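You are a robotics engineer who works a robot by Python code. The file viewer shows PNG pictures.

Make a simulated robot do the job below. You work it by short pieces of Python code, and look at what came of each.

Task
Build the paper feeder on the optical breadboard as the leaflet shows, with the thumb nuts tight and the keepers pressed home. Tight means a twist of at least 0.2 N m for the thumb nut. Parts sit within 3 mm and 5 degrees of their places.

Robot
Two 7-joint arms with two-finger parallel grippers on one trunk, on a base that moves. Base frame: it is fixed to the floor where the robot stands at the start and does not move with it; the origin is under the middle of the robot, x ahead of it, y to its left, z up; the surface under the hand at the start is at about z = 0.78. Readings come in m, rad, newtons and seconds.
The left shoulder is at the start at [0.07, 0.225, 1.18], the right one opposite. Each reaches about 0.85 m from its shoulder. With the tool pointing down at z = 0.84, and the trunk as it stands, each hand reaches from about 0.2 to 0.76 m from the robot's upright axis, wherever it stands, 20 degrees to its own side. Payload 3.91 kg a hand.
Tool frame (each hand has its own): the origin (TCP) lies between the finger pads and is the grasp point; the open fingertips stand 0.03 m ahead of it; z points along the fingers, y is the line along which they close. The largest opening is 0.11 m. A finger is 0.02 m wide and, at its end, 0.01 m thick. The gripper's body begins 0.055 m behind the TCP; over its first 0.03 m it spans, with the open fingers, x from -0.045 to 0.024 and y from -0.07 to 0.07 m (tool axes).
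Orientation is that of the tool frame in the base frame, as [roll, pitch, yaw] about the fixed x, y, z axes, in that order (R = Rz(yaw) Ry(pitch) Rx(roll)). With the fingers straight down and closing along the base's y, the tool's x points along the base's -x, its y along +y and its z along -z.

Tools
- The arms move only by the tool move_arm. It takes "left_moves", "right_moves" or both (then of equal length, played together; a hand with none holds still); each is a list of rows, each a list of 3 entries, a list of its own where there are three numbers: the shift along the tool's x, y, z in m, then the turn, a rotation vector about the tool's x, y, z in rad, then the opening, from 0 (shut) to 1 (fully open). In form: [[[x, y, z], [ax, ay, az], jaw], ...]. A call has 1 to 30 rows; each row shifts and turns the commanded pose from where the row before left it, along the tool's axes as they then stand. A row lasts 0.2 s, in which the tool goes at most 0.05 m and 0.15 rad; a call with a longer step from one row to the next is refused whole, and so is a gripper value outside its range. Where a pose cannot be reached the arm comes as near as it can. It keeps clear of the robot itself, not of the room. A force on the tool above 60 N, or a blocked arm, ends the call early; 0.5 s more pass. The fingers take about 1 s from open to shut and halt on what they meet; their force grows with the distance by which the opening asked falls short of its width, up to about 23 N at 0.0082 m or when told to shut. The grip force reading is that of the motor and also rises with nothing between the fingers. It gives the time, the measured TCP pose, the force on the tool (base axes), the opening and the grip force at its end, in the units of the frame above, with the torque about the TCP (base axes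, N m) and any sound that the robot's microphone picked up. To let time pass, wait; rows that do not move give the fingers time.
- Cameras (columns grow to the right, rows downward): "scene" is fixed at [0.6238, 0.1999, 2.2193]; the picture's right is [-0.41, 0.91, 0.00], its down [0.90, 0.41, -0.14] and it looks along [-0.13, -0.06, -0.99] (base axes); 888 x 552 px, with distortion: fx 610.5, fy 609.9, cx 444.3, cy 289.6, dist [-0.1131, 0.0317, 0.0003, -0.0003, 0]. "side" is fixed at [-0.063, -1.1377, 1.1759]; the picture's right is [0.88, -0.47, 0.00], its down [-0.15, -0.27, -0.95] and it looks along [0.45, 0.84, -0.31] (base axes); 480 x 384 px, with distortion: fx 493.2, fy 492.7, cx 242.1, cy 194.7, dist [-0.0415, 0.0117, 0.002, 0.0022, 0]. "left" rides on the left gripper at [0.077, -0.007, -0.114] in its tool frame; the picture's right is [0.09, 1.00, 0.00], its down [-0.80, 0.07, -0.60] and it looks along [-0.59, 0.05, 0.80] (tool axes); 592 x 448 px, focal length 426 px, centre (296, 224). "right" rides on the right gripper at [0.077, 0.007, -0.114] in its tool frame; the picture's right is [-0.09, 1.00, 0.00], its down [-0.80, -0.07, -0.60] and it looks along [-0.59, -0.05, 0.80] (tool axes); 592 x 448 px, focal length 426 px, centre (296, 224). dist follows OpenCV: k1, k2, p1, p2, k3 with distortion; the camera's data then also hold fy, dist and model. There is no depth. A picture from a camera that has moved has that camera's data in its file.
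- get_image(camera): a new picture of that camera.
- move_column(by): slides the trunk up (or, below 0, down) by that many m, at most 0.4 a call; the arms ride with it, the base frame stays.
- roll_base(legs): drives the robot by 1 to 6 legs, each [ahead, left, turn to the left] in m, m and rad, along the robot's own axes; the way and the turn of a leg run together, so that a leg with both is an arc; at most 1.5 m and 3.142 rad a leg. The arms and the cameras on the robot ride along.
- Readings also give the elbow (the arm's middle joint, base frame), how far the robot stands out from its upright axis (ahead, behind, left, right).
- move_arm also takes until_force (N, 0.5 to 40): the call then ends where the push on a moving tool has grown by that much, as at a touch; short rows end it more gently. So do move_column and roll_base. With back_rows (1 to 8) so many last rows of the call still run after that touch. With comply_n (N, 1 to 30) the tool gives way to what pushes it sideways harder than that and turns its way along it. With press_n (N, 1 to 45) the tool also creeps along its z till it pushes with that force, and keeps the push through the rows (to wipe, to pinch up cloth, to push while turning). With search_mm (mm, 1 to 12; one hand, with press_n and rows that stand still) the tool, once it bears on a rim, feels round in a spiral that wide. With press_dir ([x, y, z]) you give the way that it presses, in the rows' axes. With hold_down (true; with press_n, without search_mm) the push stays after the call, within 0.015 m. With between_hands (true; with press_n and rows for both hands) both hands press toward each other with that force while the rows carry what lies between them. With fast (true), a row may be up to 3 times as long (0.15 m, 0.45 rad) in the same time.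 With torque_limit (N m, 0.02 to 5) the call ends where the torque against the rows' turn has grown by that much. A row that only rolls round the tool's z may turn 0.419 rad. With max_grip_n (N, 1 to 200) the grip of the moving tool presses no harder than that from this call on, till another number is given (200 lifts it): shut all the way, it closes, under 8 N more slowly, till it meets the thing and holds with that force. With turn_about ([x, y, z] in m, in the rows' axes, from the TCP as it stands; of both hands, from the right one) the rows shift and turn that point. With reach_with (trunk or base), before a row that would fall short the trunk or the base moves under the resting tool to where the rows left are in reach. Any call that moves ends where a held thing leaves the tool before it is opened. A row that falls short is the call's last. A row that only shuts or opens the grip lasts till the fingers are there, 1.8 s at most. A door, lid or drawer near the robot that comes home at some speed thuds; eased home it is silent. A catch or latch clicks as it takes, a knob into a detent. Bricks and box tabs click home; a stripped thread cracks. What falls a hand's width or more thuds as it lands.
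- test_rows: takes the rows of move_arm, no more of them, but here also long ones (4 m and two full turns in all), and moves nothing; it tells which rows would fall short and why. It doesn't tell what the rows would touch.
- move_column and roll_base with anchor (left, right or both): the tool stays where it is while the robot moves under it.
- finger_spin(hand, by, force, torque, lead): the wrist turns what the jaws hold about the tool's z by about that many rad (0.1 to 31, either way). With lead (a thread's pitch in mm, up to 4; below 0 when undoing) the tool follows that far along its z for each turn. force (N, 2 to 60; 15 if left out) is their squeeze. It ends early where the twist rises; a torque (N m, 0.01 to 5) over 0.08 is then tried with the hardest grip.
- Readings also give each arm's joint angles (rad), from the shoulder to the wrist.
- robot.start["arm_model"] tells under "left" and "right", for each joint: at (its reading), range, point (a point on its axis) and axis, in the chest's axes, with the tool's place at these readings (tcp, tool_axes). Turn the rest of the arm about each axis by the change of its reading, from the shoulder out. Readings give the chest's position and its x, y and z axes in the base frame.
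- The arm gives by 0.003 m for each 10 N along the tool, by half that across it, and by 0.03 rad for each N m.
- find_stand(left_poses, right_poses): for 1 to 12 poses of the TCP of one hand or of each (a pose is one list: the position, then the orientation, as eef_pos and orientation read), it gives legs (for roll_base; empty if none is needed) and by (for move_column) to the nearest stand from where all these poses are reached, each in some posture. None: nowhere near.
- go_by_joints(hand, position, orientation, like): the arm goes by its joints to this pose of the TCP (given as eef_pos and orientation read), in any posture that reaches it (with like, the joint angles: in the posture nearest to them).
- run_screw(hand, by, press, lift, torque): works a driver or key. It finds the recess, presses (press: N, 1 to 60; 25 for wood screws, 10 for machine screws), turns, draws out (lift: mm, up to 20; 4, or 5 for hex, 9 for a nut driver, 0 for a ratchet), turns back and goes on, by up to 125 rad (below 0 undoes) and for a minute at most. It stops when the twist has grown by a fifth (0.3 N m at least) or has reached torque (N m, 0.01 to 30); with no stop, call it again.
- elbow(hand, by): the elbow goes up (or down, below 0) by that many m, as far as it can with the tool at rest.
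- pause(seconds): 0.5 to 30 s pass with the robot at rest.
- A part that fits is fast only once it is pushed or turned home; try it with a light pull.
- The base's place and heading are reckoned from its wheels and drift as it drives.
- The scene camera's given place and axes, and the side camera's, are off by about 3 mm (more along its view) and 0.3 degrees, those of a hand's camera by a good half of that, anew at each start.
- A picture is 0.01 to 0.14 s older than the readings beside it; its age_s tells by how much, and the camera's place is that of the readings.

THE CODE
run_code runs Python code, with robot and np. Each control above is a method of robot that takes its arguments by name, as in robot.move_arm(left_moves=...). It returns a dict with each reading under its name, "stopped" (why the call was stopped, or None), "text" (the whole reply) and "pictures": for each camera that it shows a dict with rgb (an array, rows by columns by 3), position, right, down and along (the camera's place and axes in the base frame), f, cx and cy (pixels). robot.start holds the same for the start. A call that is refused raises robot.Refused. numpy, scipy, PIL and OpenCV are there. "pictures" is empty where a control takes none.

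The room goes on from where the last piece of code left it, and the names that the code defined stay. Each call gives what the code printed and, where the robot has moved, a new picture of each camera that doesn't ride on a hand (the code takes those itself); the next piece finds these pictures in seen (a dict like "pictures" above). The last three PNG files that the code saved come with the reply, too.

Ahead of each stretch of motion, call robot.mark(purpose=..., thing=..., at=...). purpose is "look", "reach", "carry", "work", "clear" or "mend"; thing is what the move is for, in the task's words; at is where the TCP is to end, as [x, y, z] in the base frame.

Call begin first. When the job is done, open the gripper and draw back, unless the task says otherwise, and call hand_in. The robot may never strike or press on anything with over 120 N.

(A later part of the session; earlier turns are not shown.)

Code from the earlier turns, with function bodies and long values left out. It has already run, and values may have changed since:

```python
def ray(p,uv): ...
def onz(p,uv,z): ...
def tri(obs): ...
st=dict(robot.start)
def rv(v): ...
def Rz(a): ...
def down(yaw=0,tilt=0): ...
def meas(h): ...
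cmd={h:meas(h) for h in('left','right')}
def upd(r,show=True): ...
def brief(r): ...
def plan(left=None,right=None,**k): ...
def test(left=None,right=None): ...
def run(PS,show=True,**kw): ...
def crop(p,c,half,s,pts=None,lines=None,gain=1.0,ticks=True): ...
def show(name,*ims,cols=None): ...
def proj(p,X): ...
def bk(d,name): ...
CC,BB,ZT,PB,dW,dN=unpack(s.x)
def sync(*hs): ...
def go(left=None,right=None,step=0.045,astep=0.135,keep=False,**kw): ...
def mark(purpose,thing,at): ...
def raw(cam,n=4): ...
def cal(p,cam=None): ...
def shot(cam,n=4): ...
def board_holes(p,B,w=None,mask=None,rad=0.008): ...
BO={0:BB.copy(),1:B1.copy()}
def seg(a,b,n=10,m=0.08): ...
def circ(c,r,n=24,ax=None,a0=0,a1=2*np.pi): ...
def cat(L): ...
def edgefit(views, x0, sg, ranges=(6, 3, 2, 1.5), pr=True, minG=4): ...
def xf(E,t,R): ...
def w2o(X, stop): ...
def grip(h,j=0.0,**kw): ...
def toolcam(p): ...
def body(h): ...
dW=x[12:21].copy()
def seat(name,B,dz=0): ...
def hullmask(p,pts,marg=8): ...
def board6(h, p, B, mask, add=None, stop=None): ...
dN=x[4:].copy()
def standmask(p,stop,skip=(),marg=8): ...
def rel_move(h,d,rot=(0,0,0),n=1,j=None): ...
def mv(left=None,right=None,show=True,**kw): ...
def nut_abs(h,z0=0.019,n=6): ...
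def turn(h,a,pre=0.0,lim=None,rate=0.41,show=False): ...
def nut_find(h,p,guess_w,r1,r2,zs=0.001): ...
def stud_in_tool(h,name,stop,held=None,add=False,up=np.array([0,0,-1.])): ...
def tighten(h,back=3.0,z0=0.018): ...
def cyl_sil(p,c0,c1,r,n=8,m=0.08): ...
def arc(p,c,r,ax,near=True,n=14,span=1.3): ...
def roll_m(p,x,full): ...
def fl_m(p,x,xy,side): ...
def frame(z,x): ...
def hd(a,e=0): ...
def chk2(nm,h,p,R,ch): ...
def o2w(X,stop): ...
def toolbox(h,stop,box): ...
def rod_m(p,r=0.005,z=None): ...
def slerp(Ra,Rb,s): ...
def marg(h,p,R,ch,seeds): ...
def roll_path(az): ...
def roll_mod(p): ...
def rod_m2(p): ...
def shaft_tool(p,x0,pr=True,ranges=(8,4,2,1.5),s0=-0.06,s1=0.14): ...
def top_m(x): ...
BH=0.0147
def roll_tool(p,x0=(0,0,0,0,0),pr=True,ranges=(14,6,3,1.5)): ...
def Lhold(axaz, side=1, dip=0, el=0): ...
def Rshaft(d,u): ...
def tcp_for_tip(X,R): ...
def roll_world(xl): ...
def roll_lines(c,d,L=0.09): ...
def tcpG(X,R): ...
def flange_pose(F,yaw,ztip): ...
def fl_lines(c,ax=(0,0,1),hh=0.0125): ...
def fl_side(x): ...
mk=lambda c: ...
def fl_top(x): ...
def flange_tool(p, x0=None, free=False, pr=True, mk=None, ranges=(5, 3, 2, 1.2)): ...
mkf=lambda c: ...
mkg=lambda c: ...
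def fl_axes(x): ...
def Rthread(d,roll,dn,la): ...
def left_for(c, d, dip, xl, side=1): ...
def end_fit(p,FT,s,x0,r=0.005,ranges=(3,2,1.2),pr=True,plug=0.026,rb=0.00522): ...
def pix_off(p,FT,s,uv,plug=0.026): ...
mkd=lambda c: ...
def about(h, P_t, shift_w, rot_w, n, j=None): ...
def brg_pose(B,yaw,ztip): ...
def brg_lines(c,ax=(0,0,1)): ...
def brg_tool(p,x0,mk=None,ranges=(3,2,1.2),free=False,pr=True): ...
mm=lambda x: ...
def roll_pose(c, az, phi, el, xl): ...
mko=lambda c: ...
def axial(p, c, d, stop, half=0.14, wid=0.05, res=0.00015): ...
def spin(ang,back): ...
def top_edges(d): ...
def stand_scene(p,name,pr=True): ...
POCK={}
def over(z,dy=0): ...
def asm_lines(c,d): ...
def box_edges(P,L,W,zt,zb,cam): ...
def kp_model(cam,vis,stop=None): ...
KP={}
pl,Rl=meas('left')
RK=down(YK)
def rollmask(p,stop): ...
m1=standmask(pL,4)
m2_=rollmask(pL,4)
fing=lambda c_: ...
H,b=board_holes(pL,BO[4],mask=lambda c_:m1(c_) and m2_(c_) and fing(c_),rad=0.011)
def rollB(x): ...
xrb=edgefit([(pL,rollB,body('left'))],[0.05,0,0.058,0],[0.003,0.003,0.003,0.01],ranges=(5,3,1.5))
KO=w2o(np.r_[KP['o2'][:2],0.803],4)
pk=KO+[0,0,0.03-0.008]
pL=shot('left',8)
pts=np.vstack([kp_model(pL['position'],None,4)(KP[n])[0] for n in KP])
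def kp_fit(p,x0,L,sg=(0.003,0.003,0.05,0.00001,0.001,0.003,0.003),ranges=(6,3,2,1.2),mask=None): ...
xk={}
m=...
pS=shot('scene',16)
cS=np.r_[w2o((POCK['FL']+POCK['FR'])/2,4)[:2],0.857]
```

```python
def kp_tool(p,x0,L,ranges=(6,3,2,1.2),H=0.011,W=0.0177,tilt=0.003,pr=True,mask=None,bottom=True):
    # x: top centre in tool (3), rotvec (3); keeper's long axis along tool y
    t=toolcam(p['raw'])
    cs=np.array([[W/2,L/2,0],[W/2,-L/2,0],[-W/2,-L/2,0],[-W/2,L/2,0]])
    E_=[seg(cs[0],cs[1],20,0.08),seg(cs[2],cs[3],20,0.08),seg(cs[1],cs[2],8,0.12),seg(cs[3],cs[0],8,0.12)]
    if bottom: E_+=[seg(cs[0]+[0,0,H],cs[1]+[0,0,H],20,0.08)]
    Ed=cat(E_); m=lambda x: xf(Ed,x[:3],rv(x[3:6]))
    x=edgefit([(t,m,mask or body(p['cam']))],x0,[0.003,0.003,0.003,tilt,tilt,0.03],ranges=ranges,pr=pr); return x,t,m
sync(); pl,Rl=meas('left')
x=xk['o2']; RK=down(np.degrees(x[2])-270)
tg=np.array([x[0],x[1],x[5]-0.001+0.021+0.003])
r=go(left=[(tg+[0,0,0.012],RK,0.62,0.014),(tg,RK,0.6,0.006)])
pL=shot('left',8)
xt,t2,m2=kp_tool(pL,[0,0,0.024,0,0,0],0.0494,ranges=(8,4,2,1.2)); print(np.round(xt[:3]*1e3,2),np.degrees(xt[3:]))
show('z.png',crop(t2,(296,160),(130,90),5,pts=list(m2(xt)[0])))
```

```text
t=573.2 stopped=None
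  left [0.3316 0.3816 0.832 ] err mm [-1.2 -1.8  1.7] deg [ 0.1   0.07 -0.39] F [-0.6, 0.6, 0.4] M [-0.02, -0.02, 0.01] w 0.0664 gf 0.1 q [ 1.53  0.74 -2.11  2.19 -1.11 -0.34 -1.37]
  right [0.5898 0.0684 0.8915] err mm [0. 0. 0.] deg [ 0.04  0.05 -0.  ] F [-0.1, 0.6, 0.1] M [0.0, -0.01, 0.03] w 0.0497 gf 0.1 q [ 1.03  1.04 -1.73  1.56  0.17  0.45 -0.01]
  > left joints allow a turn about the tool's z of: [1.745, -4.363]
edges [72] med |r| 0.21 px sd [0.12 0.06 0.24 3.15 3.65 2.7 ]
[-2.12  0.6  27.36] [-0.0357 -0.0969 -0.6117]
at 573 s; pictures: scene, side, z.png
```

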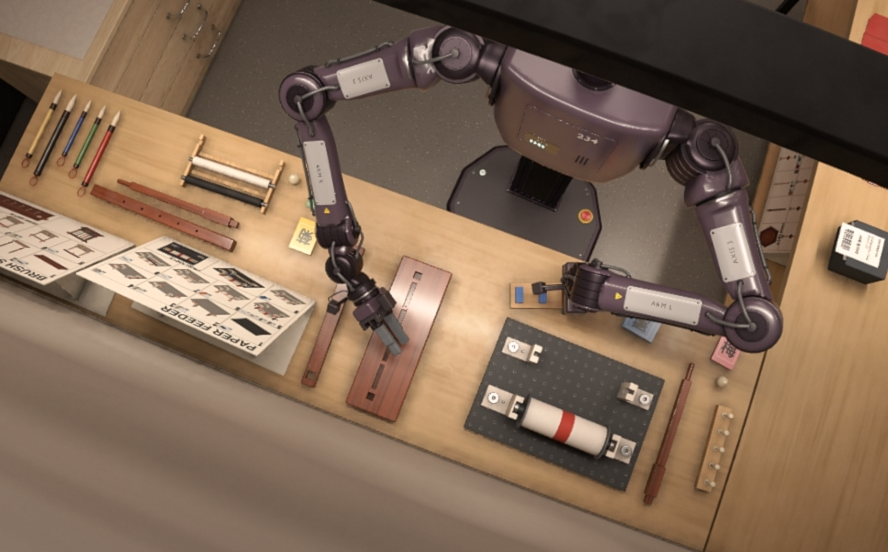

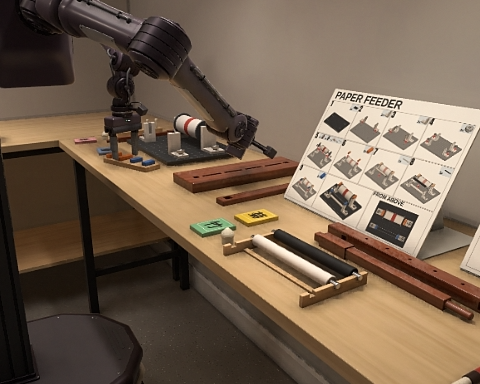

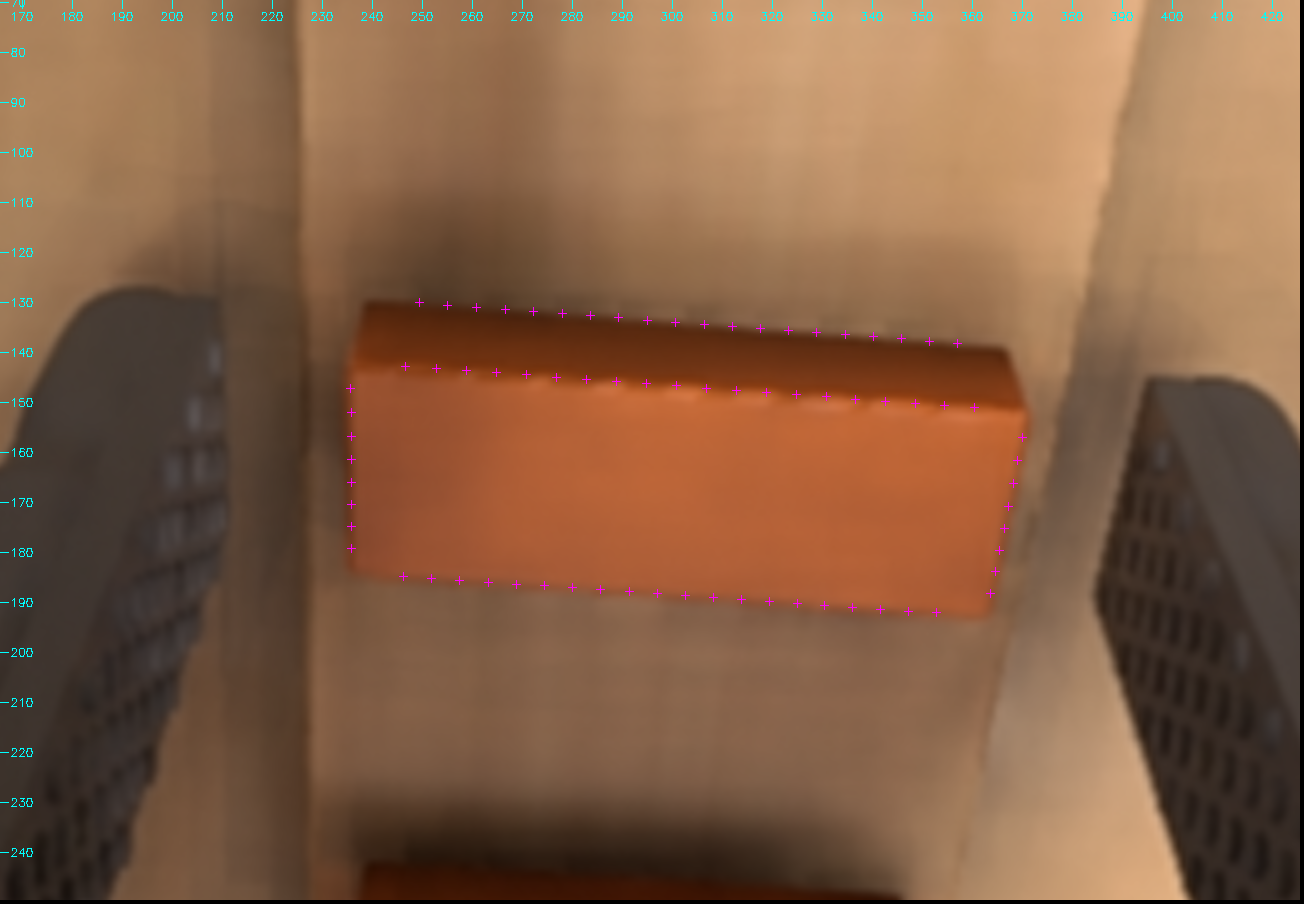

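```python
import inspect
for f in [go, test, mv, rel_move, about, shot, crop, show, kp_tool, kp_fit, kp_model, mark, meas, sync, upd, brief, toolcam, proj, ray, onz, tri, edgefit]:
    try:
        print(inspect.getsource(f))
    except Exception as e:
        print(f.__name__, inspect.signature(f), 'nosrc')
```

```text
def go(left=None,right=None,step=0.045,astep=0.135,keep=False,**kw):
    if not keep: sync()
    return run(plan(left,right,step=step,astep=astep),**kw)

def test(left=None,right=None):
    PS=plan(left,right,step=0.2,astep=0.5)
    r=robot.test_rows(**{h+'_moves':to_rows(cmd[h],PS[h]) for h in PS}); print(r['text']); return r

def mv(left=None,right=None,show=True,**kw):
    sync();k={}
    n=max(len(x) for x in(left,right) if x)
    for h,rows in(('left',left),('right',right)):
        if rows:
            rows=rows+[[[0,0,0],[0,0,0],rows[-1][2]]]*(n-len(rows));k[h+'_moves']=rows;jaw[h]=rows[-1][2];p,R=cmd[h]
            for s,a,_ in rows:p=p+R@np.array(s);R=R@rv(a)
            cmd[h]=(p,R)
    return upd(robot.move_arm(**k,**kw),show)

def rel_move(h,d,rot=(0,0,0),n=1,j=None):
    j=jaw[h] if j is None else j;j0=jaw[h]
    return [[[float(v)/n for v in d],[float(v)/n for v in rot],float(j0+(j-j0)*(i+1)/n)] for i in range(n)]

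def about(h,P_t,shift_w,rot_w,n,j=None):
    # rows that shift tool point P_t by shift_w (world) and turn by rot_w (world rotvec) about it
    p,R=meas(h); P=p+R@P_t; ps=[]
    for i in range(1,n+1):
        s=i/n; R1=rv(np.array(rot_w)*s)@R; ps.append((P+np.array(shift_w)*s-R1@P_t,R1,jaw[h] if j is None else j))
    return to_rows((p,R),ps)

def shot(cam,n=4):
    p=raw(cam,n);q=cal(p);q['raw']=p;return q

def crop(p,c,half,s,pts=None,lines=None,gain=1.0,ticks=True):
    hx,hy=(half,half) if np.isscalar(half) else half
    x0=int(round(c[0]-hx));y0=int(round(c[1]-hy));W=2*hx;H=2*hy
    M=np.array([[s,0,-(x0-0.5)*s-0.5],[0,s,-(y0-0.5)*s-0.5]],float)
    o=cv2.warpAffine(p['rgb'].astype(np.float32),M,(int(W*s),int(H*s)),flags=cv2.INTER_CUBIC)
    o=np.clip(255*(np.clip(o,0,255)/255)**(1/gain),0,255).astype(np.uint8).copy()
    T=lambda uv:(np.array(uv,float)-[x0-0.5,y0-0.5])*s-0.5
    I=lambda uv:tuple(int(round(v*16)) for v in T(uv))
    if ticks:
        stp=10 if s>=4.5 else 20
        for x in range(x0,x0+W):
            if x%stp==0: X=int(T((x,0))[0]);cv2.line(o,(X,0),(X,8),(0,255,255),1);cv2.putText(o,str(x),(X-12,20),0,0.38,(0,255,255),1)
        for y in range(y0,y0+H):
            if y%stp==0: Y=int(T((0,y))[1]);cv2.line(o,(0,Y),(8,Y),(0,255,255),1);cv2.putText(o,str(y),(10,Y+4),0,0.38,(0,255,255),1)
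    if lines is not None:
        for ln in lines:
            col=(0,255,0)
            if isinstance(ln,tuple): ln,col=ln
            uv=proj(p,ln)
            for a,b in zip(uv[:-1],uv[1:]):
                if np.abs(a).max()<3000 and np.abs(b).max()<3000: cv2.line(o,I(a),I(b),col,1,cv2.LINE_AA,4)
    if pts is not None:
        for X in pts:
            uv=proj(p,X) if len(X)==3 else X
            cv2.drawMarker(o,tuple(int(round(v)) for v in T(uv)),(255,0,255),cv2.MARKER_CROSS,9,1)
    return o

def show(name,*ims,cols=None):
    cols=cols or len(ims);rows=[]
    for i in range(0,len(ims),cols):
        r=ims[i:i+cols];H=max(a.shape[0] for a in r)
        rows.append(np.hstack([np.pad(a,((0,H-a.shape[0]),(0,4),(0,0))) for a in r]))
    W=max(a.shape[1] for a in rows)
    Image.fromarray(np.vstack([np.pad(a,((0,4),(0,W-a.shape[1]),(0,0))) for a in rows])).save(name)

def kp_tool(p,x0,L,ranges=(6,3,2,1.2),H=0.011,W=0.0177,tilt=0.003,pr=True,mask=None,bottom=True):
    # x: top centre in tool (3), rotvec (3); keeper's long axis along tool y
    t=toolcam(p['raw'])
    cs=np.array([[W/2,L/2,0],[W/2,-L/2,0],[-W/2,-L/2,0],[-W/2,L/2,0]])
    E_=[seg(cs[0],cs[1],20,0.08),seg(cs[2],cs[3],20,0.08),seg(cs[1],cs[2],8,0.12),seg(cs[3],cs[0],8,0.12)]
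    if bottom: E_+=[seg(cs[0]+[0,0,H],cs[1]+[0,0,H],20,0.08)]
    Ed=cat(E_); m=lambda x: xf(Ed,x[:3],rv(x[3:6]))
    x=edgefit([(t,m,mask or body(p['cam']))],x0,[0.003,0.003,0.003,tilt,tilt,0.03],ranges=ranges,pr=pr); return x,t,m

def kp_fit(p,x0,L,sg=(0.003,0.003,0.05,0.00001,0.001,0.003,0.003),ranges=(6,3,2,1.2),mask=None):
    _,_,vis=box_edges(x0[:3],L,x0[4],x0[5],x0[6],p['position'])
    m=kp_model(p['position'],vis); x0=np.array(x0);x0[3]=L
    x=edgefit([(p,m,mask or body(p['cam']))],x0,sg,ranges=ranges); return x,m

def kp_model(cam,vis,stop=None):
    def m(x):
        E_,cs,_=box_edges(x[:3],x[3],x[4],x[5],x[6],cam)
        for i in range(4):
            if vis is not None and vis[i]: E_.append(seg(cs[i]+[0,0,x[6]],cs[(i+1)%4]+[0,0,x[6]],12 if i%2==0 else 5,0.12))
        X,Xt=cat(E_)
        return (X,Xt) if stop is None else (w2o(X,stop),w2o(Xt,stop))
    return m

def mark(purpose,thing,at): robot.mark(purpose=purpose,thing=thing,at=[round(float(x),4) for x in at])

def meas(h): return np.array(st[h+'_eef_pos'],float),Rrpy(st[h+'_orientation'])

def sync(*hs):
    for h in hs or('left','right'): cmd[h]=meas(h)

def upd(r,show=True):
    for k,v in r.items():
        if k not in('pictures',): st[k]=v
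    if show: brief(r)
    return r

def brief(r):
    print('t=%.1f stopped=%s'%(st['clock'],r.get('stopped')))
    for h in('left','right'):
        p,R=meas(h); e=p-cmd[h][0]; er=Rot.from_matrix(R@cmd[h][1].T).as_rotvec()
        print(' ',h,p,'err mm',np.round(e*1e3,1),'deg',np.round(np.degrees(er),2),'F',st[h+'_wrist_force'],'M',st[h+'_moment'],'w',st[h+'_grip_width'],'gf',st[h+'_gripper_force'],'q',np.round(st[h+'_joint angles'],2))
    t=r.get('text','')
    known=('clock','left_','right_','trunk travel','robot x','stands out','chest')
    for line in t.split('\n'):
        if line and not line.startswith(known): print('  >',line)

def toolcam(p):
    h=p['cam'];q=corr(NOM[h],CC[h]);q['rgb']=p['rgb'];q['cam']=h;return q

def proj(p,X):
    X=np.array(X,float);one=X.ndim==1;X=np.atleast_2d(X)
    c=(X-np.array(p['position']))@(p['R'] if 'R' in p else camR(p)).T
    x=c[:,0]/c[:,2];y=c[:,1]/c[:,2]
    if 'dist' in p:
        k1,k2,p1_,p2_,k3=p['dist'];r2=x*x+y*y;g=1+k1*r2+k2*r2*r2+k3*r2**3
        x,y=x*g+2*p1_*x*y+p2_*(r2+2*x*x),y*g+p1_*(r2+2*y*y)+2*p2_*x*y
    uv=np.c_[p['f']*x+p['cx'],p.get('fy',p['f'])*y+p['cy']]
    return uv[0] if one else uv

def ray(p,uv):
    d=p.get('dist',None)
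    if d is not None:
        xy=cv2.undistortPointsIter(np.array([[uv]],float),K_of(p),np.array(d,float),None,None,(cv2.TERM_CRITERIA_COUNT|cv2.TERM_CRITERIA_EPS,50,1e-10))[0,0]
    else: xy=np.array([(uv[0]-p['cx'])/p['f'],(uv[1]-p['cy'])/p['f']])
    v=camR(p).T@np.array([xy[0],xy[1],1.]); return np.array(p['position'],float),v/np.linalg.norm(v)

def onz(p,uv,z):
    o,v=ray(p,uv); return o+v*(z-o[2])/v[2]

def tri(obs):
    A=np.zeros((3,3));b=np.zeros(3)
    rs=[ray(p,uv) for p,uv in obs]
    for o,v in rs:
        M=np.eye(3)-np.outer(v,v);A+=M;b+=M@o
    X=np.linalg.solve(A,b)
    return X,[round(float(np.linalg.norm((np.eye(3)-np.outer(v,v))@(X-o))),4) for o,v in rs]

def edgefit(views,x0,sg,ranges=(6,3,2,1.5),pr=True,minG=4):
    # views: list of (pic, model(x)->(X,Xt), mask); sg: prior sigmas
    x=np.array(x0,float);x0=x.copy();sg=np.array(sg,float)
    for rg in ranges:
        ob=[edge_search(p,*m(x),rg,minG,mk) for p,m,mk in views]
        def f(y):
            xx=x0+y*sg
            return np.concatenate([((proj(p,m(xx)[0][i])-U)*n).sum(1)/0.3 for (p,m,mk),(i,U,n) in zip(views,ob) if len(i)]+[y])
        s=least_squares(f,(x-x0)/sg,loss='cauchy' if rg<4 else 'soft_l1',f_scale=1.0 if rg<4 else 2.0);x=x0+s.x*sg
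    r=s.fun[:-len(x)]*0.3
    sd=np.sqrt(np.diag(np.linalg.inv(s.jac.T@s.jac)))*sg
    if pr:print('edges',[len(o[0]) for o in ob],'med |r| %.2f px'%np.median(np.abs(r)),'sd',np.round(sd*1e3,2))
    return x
at 573 s; pictures: none, as the robot has not moved
```

```python
pL=shot('left');pR=shot('right');pS=shot('scene');pD=shot('side')
print(xt, meas('left'), meas('right'))
show('a.png',pL['rgb'],pR['rgb'])
show('b.png',pS['rgb'],pD['rgb'])
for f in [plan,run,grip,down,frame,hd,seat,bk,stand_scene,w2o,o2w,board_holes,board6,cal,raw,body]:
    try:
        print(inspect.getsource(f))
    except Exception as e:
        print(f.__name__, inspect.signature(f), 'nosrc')
```

```text
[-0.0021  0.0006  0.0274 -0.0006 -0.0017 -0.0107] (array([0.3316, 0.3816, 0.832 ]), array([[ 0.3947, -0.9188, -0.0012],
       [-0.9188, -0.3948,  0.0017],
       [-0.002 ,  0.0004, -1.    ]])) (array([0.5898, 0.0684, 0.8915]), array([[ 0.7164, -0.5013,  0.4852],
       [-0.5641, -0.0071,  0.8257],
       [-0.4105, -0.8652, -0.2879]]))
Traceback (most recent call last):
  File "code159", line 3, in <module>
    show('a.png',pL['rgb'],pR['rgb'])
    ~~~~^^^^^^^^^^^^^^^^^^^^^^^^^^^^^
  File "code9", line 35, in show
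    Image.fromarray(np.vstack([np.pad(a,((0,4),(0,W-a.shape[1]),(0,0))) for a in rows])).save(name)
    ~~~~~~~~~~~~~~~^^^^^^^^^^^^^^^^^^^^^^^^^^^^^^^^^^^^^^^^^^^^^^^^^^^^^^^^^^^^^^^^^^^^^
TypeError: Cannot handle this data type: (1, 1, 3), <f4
at 573 s; pictures: none, as the robot has not moved
```

```python
U8=lambda p:np.clip(p['rgb'],0,255).astype(np.uint8)
show('a.png',U8(pL),U8(pR))
show('b.png',U8(pS),U8(pD))
```

```text
at 573 s; pictures: a.png, b.png
```

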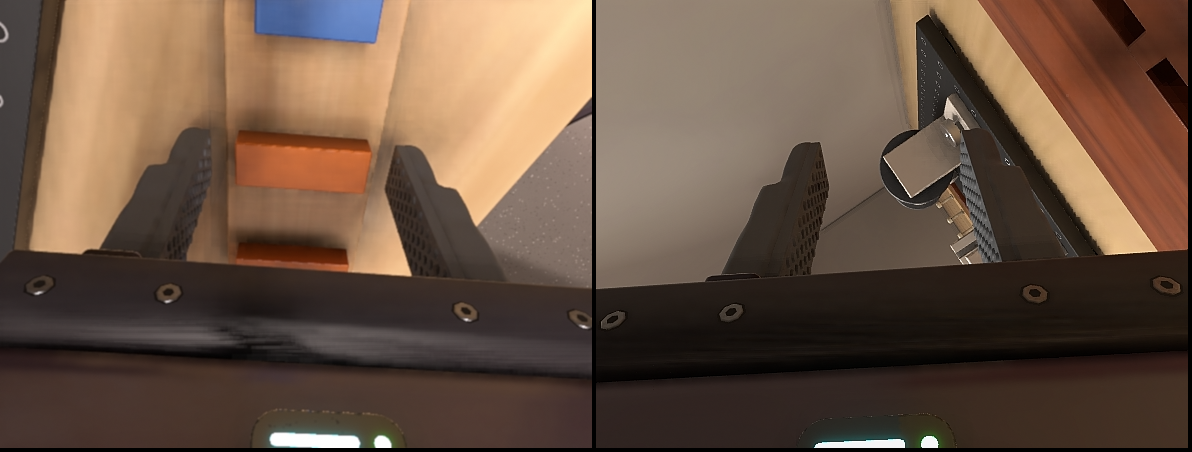

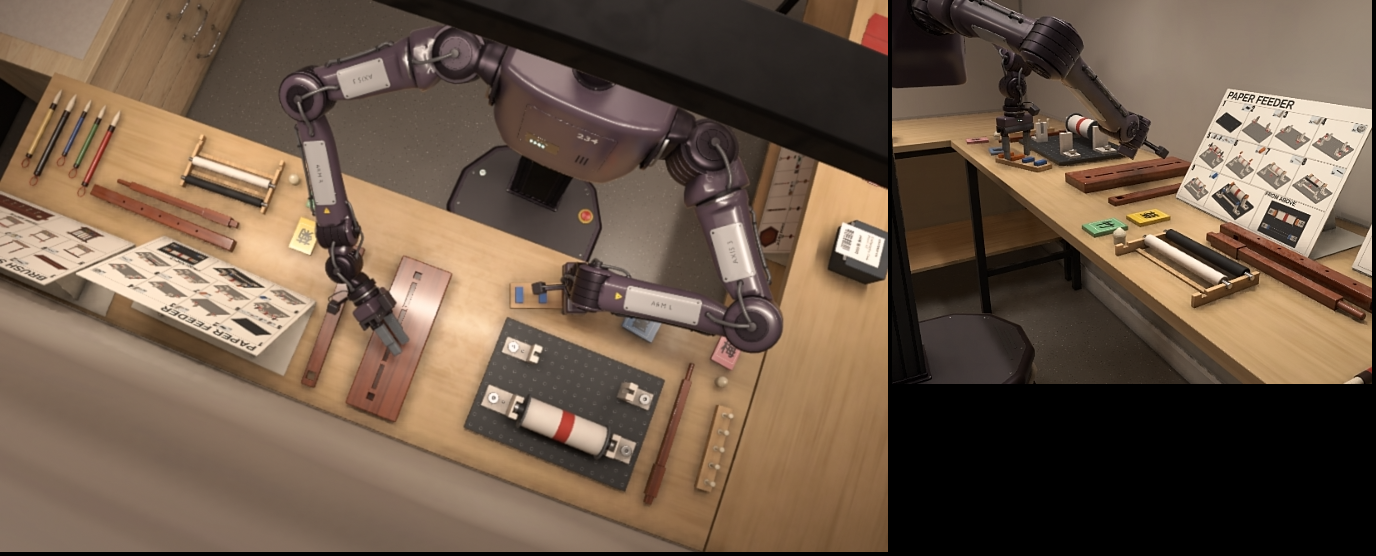

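```python
mark('reach','orange keeper',meas('left')[0]+meas('left')[1]@np.array([-0.0021,0.0006,0.0060]))
r=mv(left=[[[-0.0021,0.0006,0.003],[0,0,-0.0107],0.56],[[0,0,0.003],[0,0,0],0.54]],until_force=8)
pL=shot('left')
x1,t,m=kp_tool(pL,xt+np.array([0.0021,-0.0006,-0.006,0,0,0.0107]),0.0494)
print(np.round(x1[:3]*1e3,2),np.degrees(x1[3:]))
show('a.png',crop(t,(300,160),(130,80),5,pts=m(x1)[0],gain=1.3))
```

```text
t=574.0 stopped=None
  left [0.332  0.3823 0.827 ] err mm [ 1.8 -1.   1. ] deg [-0.32 -0.13  0.25] F [-0.3, -0.6, 1.0] M [-0.04, -0.03, 0.01] w 0.0592 gf 0.0 q [ 1.55  0.74 -2.14  2.19 -1.08 -0.34 -1.36]
  right [0.5901 0.0681 0.8917] err mm [ 0.3 -0.3  0.2] deg [-0.12  0.02  0.05] F [0.7, -0.1, -0.4] M [-0.02, -0.01, 0.01] w 0.0497 gf 0.1 q [ 1.04  1.05 -1.73  1.57  0.16  0.44 -0.01]
  > left joints allow a turn about the tool's z of: [1.745, -4.363]
edges [72] med |r| 0.20 px sd [0.11 0.05 0.21 3.03 4.99 2.42]
[-0.78  0.26 20.62] [-0.06   -0.7283  0.2653]
at 574 s; pictures: scene, side, a.png
```

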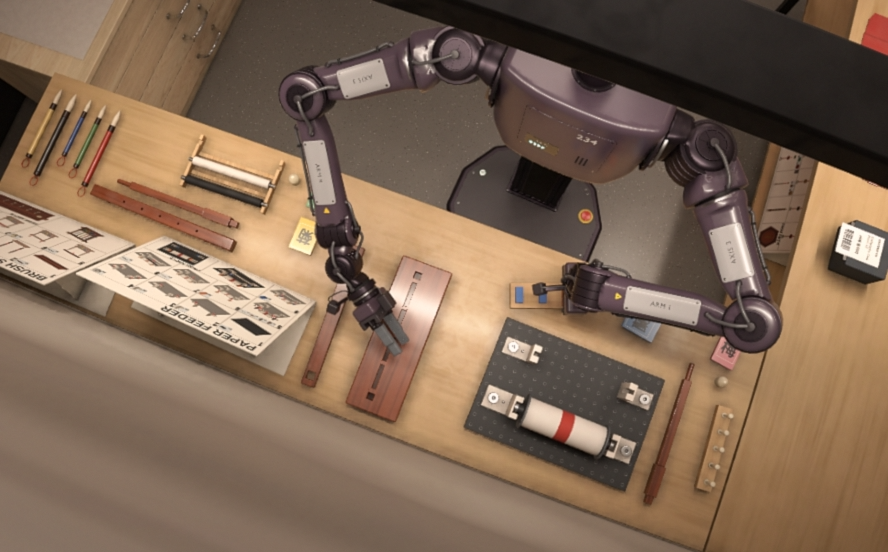

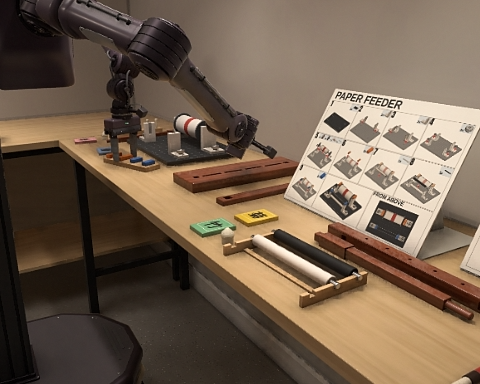

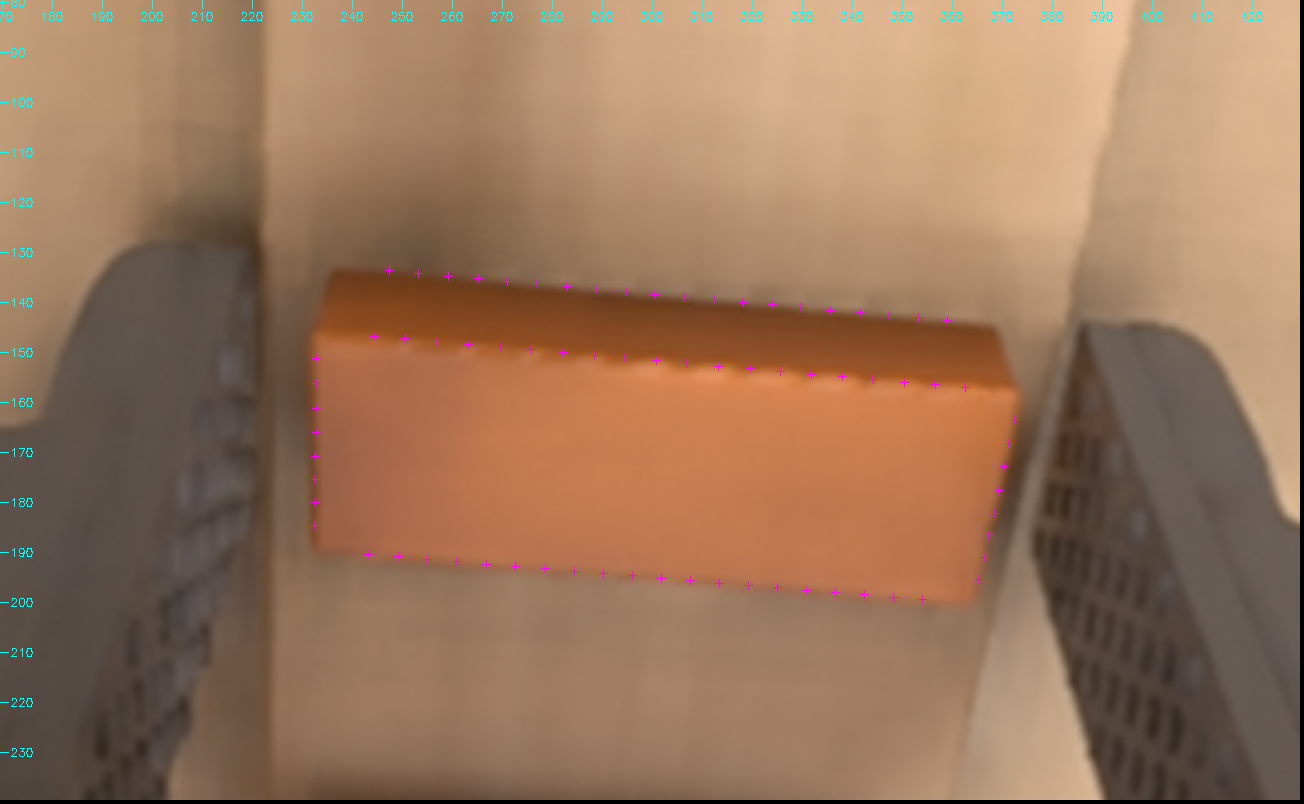

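```python
r=grip('left',0.0,max_grip_n=200)
pL=shot('left')
x2,t,m=kp_tool(pL,x1,0.0494)
print(np.round(x2[:3]*1e3,2),np.degrees(x2[3:]))
if st['left_grip_width']>0.044:
    mark('carry','orange keeper',meas('left')[0]+[0,0,0.035])
    r=mv(left=rel_move('left',[0,0,-0.035],n=3),until_force=12)
    pL=shot('left')
    x3,t,m=kp_tool(pL,x2,0.0494)
    print(np.round(x3[:3]*1e3,2),np.degrees(x3[3:]))
    pD=shot('side');pR=shot('right')
    show('a.png',crop(t,(300,150),(150,110),4,gain=1.3))
    show('b.png',crop(pD,proj(pD,o2w(meas('left')[0],4)),(40,35),10,gain=1.3))
```

```text
t=574.9 stopped=None
  left [0.3321 0.3825 0.8269] err mm [ 1.9 -0.8  0.9] deg [-0.26  0.02  0.25] F [1.8, -0.1, 2.0] M [-0.03, -0.01, 0.01] w 0.049 gf 22.8 q [ 1.55  0.74 -2.14  2.19 -1.08 -0.34 -1.36]
  right [0.5899 0.0684 0.8913] err mm [ 0.1  0.  -0.2] deg [-0.12  0.02  0.05] F [0.4, 0.7, 0.5] M [-0.01, -0.03, -0.02] w 0.0497 gf 0.0 q [ 1.04  1.05 -1.73  1.57  0.17  0.44 -0.01]
  > left joints allow a turn about the tool's z of: [1.745, -4.363]
edges [72] med |r| 0.18 px sd [0.11 0.04 0.21 2.94 2.72 2.42]
[-0.73  0.21 20.51] [-0.0691 -0.7672  0.1798]
t=576.7 stopped=None
  left [0.332  0.3837 0.8635] err mm [-0.2  1.1  1.6] deg [0. 0. 0.] F [-0.1, 0.2, 0.2] M [0.0, 0.0, 0.01] w 0.049 gf 22.4 q [ 1.63  0.77 -2.09  2.27 -1.16 -0.26 -1.3 ]
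  right [0.5898 0.0684 0.8915] err mm [-0.1  0.   0.2] deg [ 0.01 -0.15  0.01] F [0.3, 0.8, 0.3] M [0.0, 0.01, -0.03] w 0.0497 gf 0.0 q [ 1.04  1.05 -1.73  1.57  0.17  0.44 -0.01]
  > left joints allow a turn about the tool's z of: [1.745, -4.363]
edges [70] med |r| 0.19 px sd [0.12 0.04 0.22 2.97 6.08 2.44]
[-0.72  0.22 20.35] [-0.0616 -1.3438  0.0102]
at 577 s; pictures: scene, side, a.png, b.png
```

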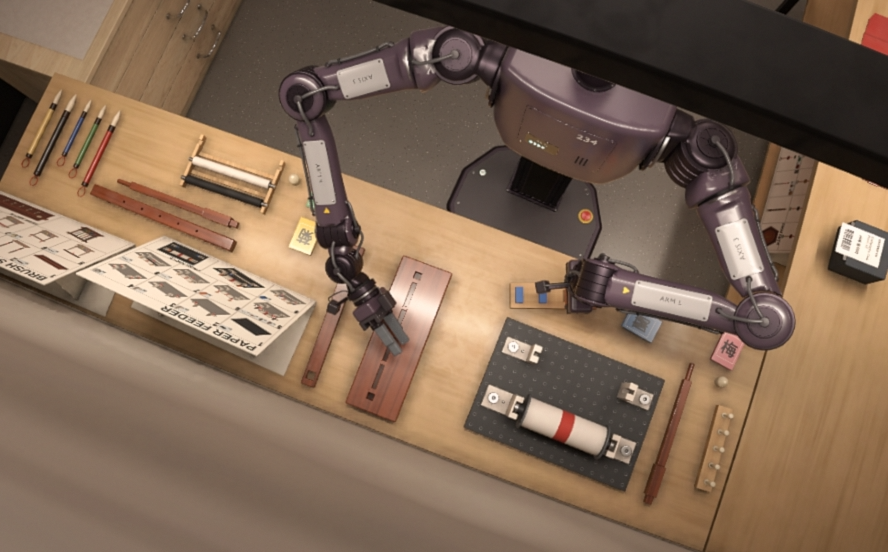

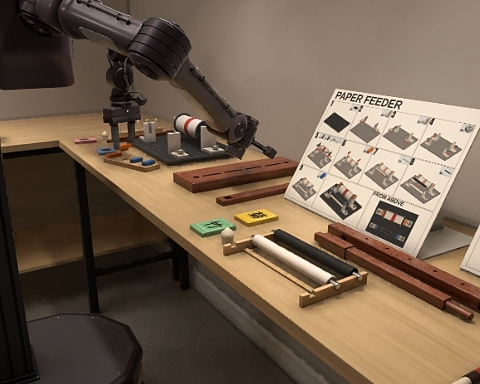

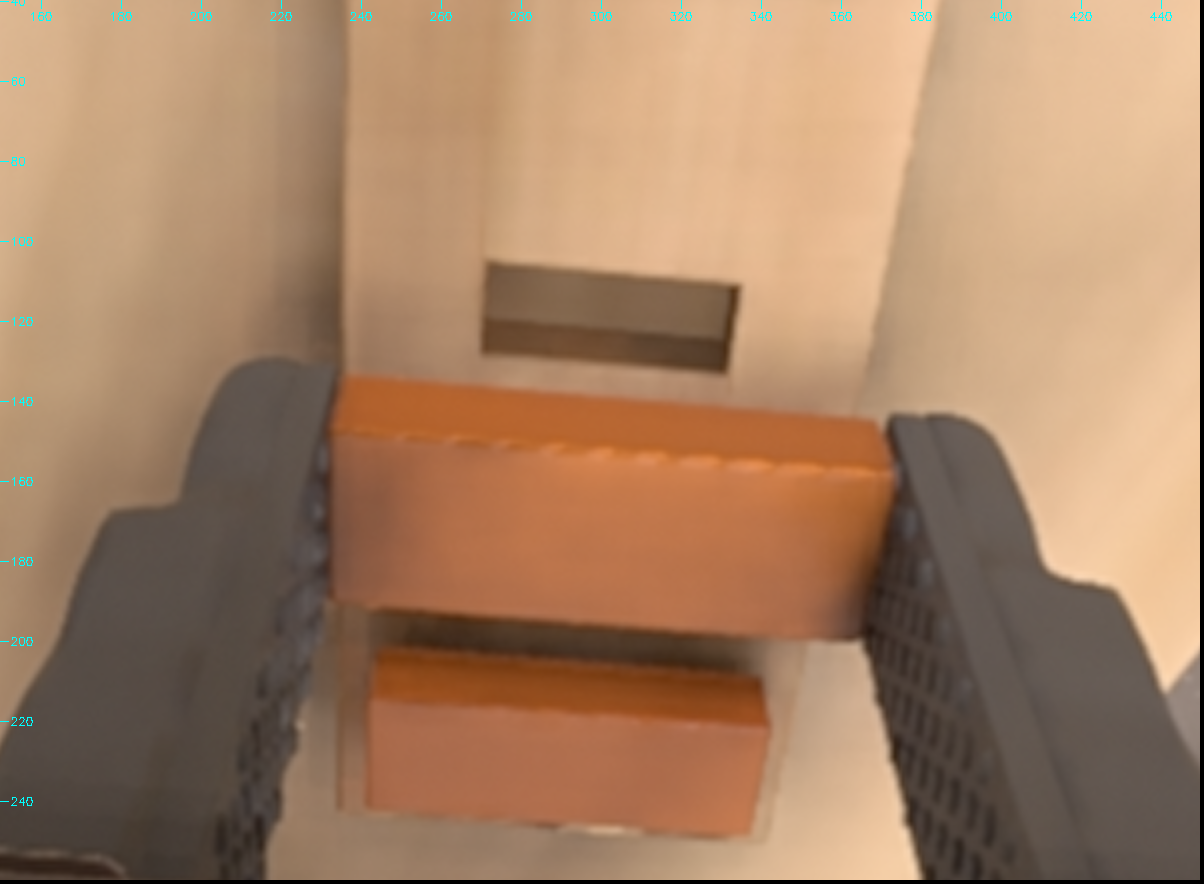

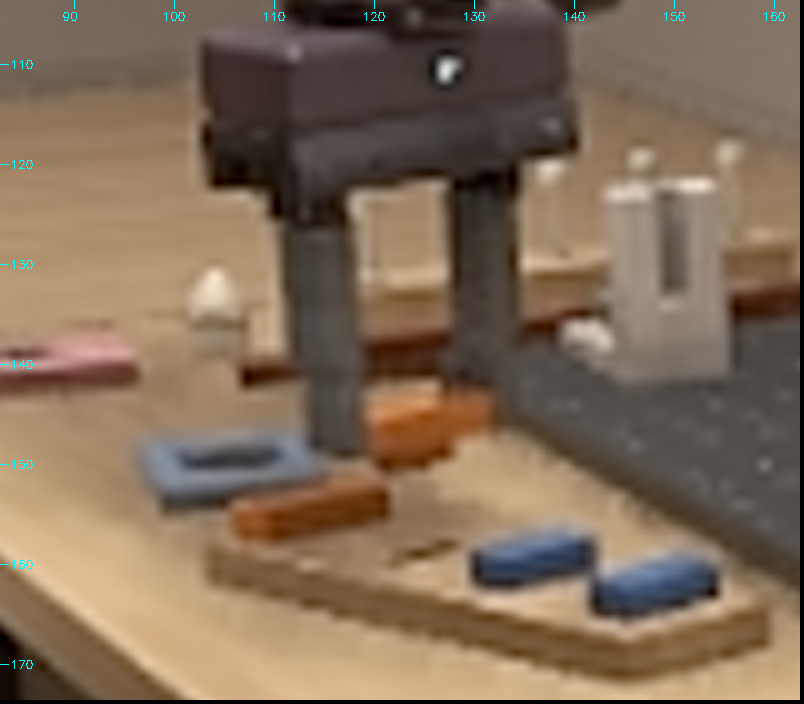

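```python
pLup=pL
p_pick=np.array([0.3321,0.3825,0.8269]); R_up=meas('left')[1]
Rp=rv(np.radians([-0.26,0.02,0.25]))@cmd['left'][1]
ctop=p_pick+R_up@x2[:3]; print('former top centre',ctop)
zt_=ctop[2]-0.011
cs=[(271.2,104.8),(335.2,110.7),(331.6,133.2),(270.2,128.0)]
P=np.array([onz(pLup,c,zt_) for c in cs]); Q=(P-ctop)@R_up; print(np.round(Q*1e3,2))
# edgefit for hole
def mh(x):
    c=np.array([[x[2]/2,x[3]/2,0],[x[2]/2,-x[3]/2,0],[-x[2]/2,-x[3]/2,0],[-x[2]/2,x[3]/2,0]])
    Ed=cat([seg(c[0],c[1],14,0.1),seg(c[2],c[3],14,0.1),seg(c[1],c[2],6,0.15),seg(c[3],c[0],6,0.15)])
    o=ctop+R_up@np.array([x[0],x[1],0]);o[2]=zt_
    return xf(Ed,o,Rz(x[4])@down(-246.4))
xh=edgefit([(pLup,mh,None)],[Q[:,0].mean(),Q[:,1].mean(),0.011,0.028,0],[0.003]*4+[0.03],ranges=(3,2,1.2))
print(np.round(xh[:4]*1e3,2),np.degrees(xh[4]))
# depth of hole: bottom edge of the far (-x_t) wall at about row 121.5
for uv in [(272,119.3),(300,121.6),(330,124.0)]:
    o,v=ray(pLup,uv); n=R_up[:,0]; Pw=ctop+R_up@np.array([xh[0]-xh[2]/2,0,0]); s=((Pw-o)@n)/(v@n); print((o+s*v)[2]-zt_)
# holder edges
for uv in [(236.3,60),(235.3,120),(383.5,50),(369.5,120)]:
    print(np.round((onz(pLup,uv,zt_)-ctop)@R_up*1e3,1))
show('a.png',crop(pLup,(300,120),(60,35),10,pts=mh(xh)[0],gain=1.2))
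```

```text
former top centre [0.3316 0.383  0.8064]
[[  5.74 -14.12  10.97]
 [  5.47  14.22  11.05]
 [ -5.26  14.08  11.03]
 [ -5.12 -14.01  10.95]]
edges [40] med |r| 0.16 px sd [0.04 0.05 0.08 0.1  5.12]
[ 0.31 -0.12 10.79 28.43] 0.16429460856137051
-0.009948256898433261
-0.00991411595026126
-0.009953625212958395
[ 23.5 -29.4  11. ]
[ -2.6 -29.8  10.9]
[32.6 30.2 11.1]
[ 2.5 30.2 11.1]
at 577 s; pictures: a.png
```

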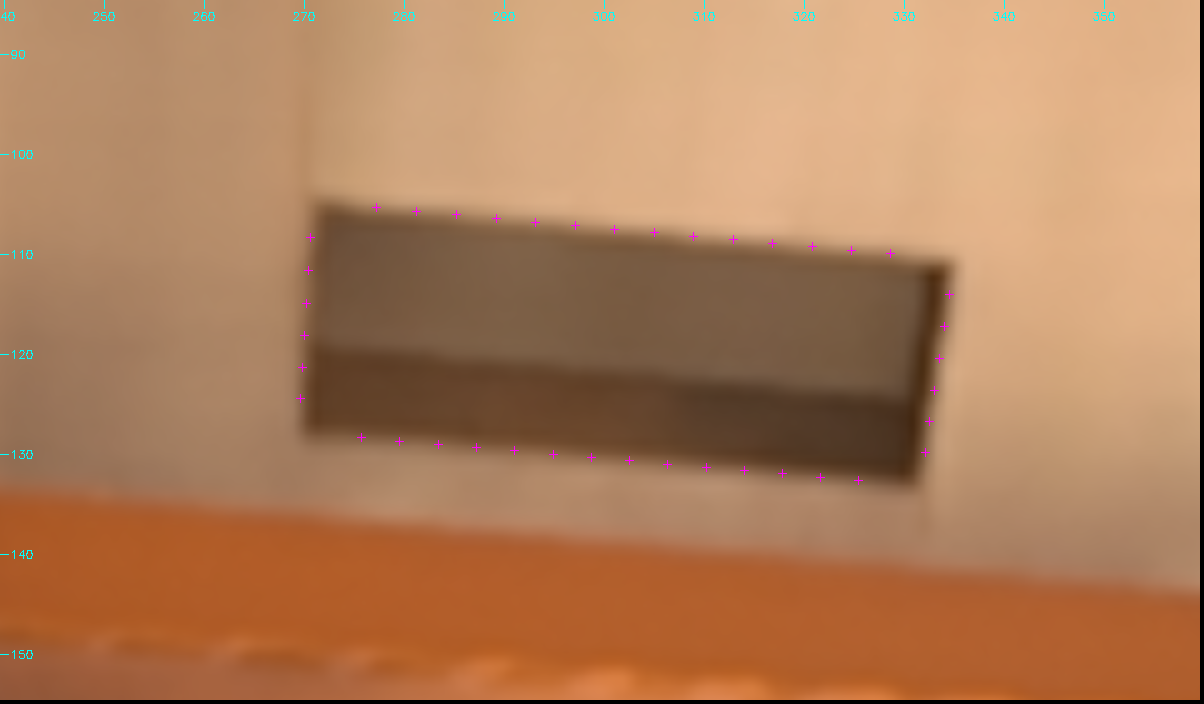

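```python
xK=x3.copy()
def stand_top(name,stop=4):
    d_=dW if name[0]=='F' else dN
    T=seat(name,BB); inn=-T[1][:,0]
    c=np.array(POCK[name],float)+inn*(d_[7]-d_[2]/2)
    return w2o(c,stop), Rz(BO[stop][3]-BB[3])@inn
cFR,innFR=stand_top('FR'); print(cFR,innFR,dW,dN)
yawK=np.degrees(np.arctan2(innFR[1],innFR[0]))-360; print(yawK)
RK=down(yawK); print(RK)
tgt=cFR+innFR*0.001+[0,0,0.011+0.009+0.014]-RK@xK[:3]; print(tgt)
sync()
way=[((0.40,0.381,0.935),down(-252),0.0),((0.52,0.372,0.953),down(-262),0.0),(tgt+[-0.02,0,0.004],RK,0.0),(tgt,RK,0.0,0.02)]
r=test(left=way)
```

```text
[0.6182 0.3706 0.8813] [-0.0408  0.9992  0.    ] [0.02   0.039  0.0174 0.0494 0.0101 0.0832 0.0266 0.0133 0.0477] [0.02   0.039  0.0175 0.0374 0.01   0.0719 0.0108 0.0134 0.0279]
-267.6599704669965
[[ 0.0408 -0.9992  0.    ]
 [-0.9992 -0.0408  0.    ]
 [ 0.      0.     -1.    ]]
[0.6184 0.3709 0.9356]
every row is in reach
at 577 s; pictures: scene, side
```

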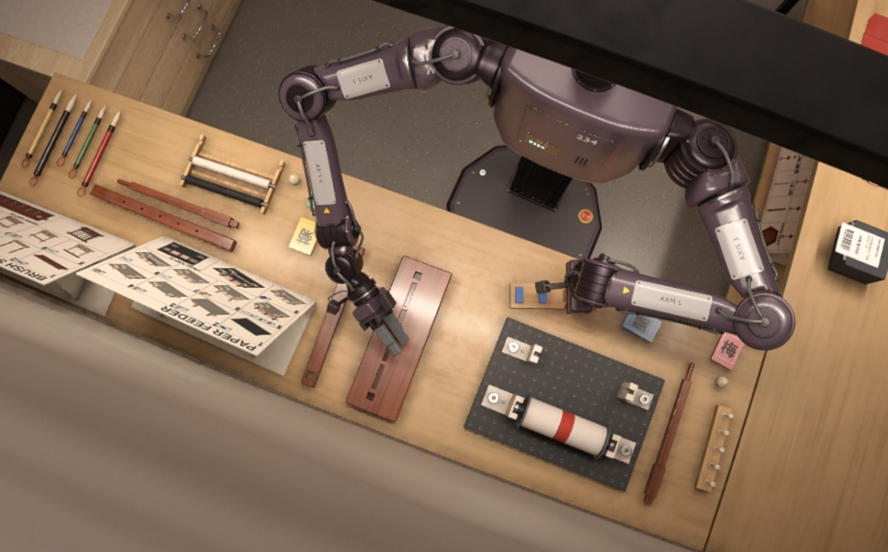

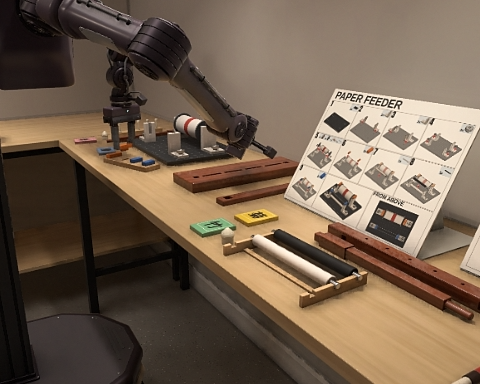

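```python
tgt=tgt+[0,0,0.002]
way=[((0.40,0.381,0.935),down(-252),0.0),((0.52,0.372,0.953),down(-262),0.0),(tgt+[-0.025,0,0.005],RK,0.0),(tgt,RK,0.0,0.02)]
mark('carry','orange keeper',cFR+[0,0,0.011]-RK@xK[:3])
r=go(left=way)
pL=shot('left');pR=shot('right')
uv=proj(pR,cFR+[0,0,0.015]);print(uv)
show('a.png',crop(pL,(300,130),(140,100),4,gain=1.3))
show('b.png',crop(pR,uv,(55,55),9,gain=1.4))
```

```text
t=579.7 stopped=None
  left [0.6178 0.3715 0.9368] err mm [-0.6  0.6 -0.8] deg [ 0.24 -0.14  0.23] F [0.4, -0.5, -0.1] M [-0.02, -0.02, 0.03] w 0.049 gf 23.5 q [ 1.78  0.3  -2.12  1.19 -1.18  0.36 -2.2 ]
  right [0.5899 0.068  0.8913] err mm [ 0.1 -0.4 -0.2] deg [0. 0. 0.] F [0.3, -0.6, 0.4] M [0.01, -0.01, 0.0] w 0.0497 gf 0.0 q [ 1.03  1.05 -1.73  1.56  0.17  0.44 -0.01]
  > left joints allow a turn about the tool's z of: [1.047, -5.411]
[288.9906 185.0456]
at 580 s; pictures: scene, side, a.png, b.png
```

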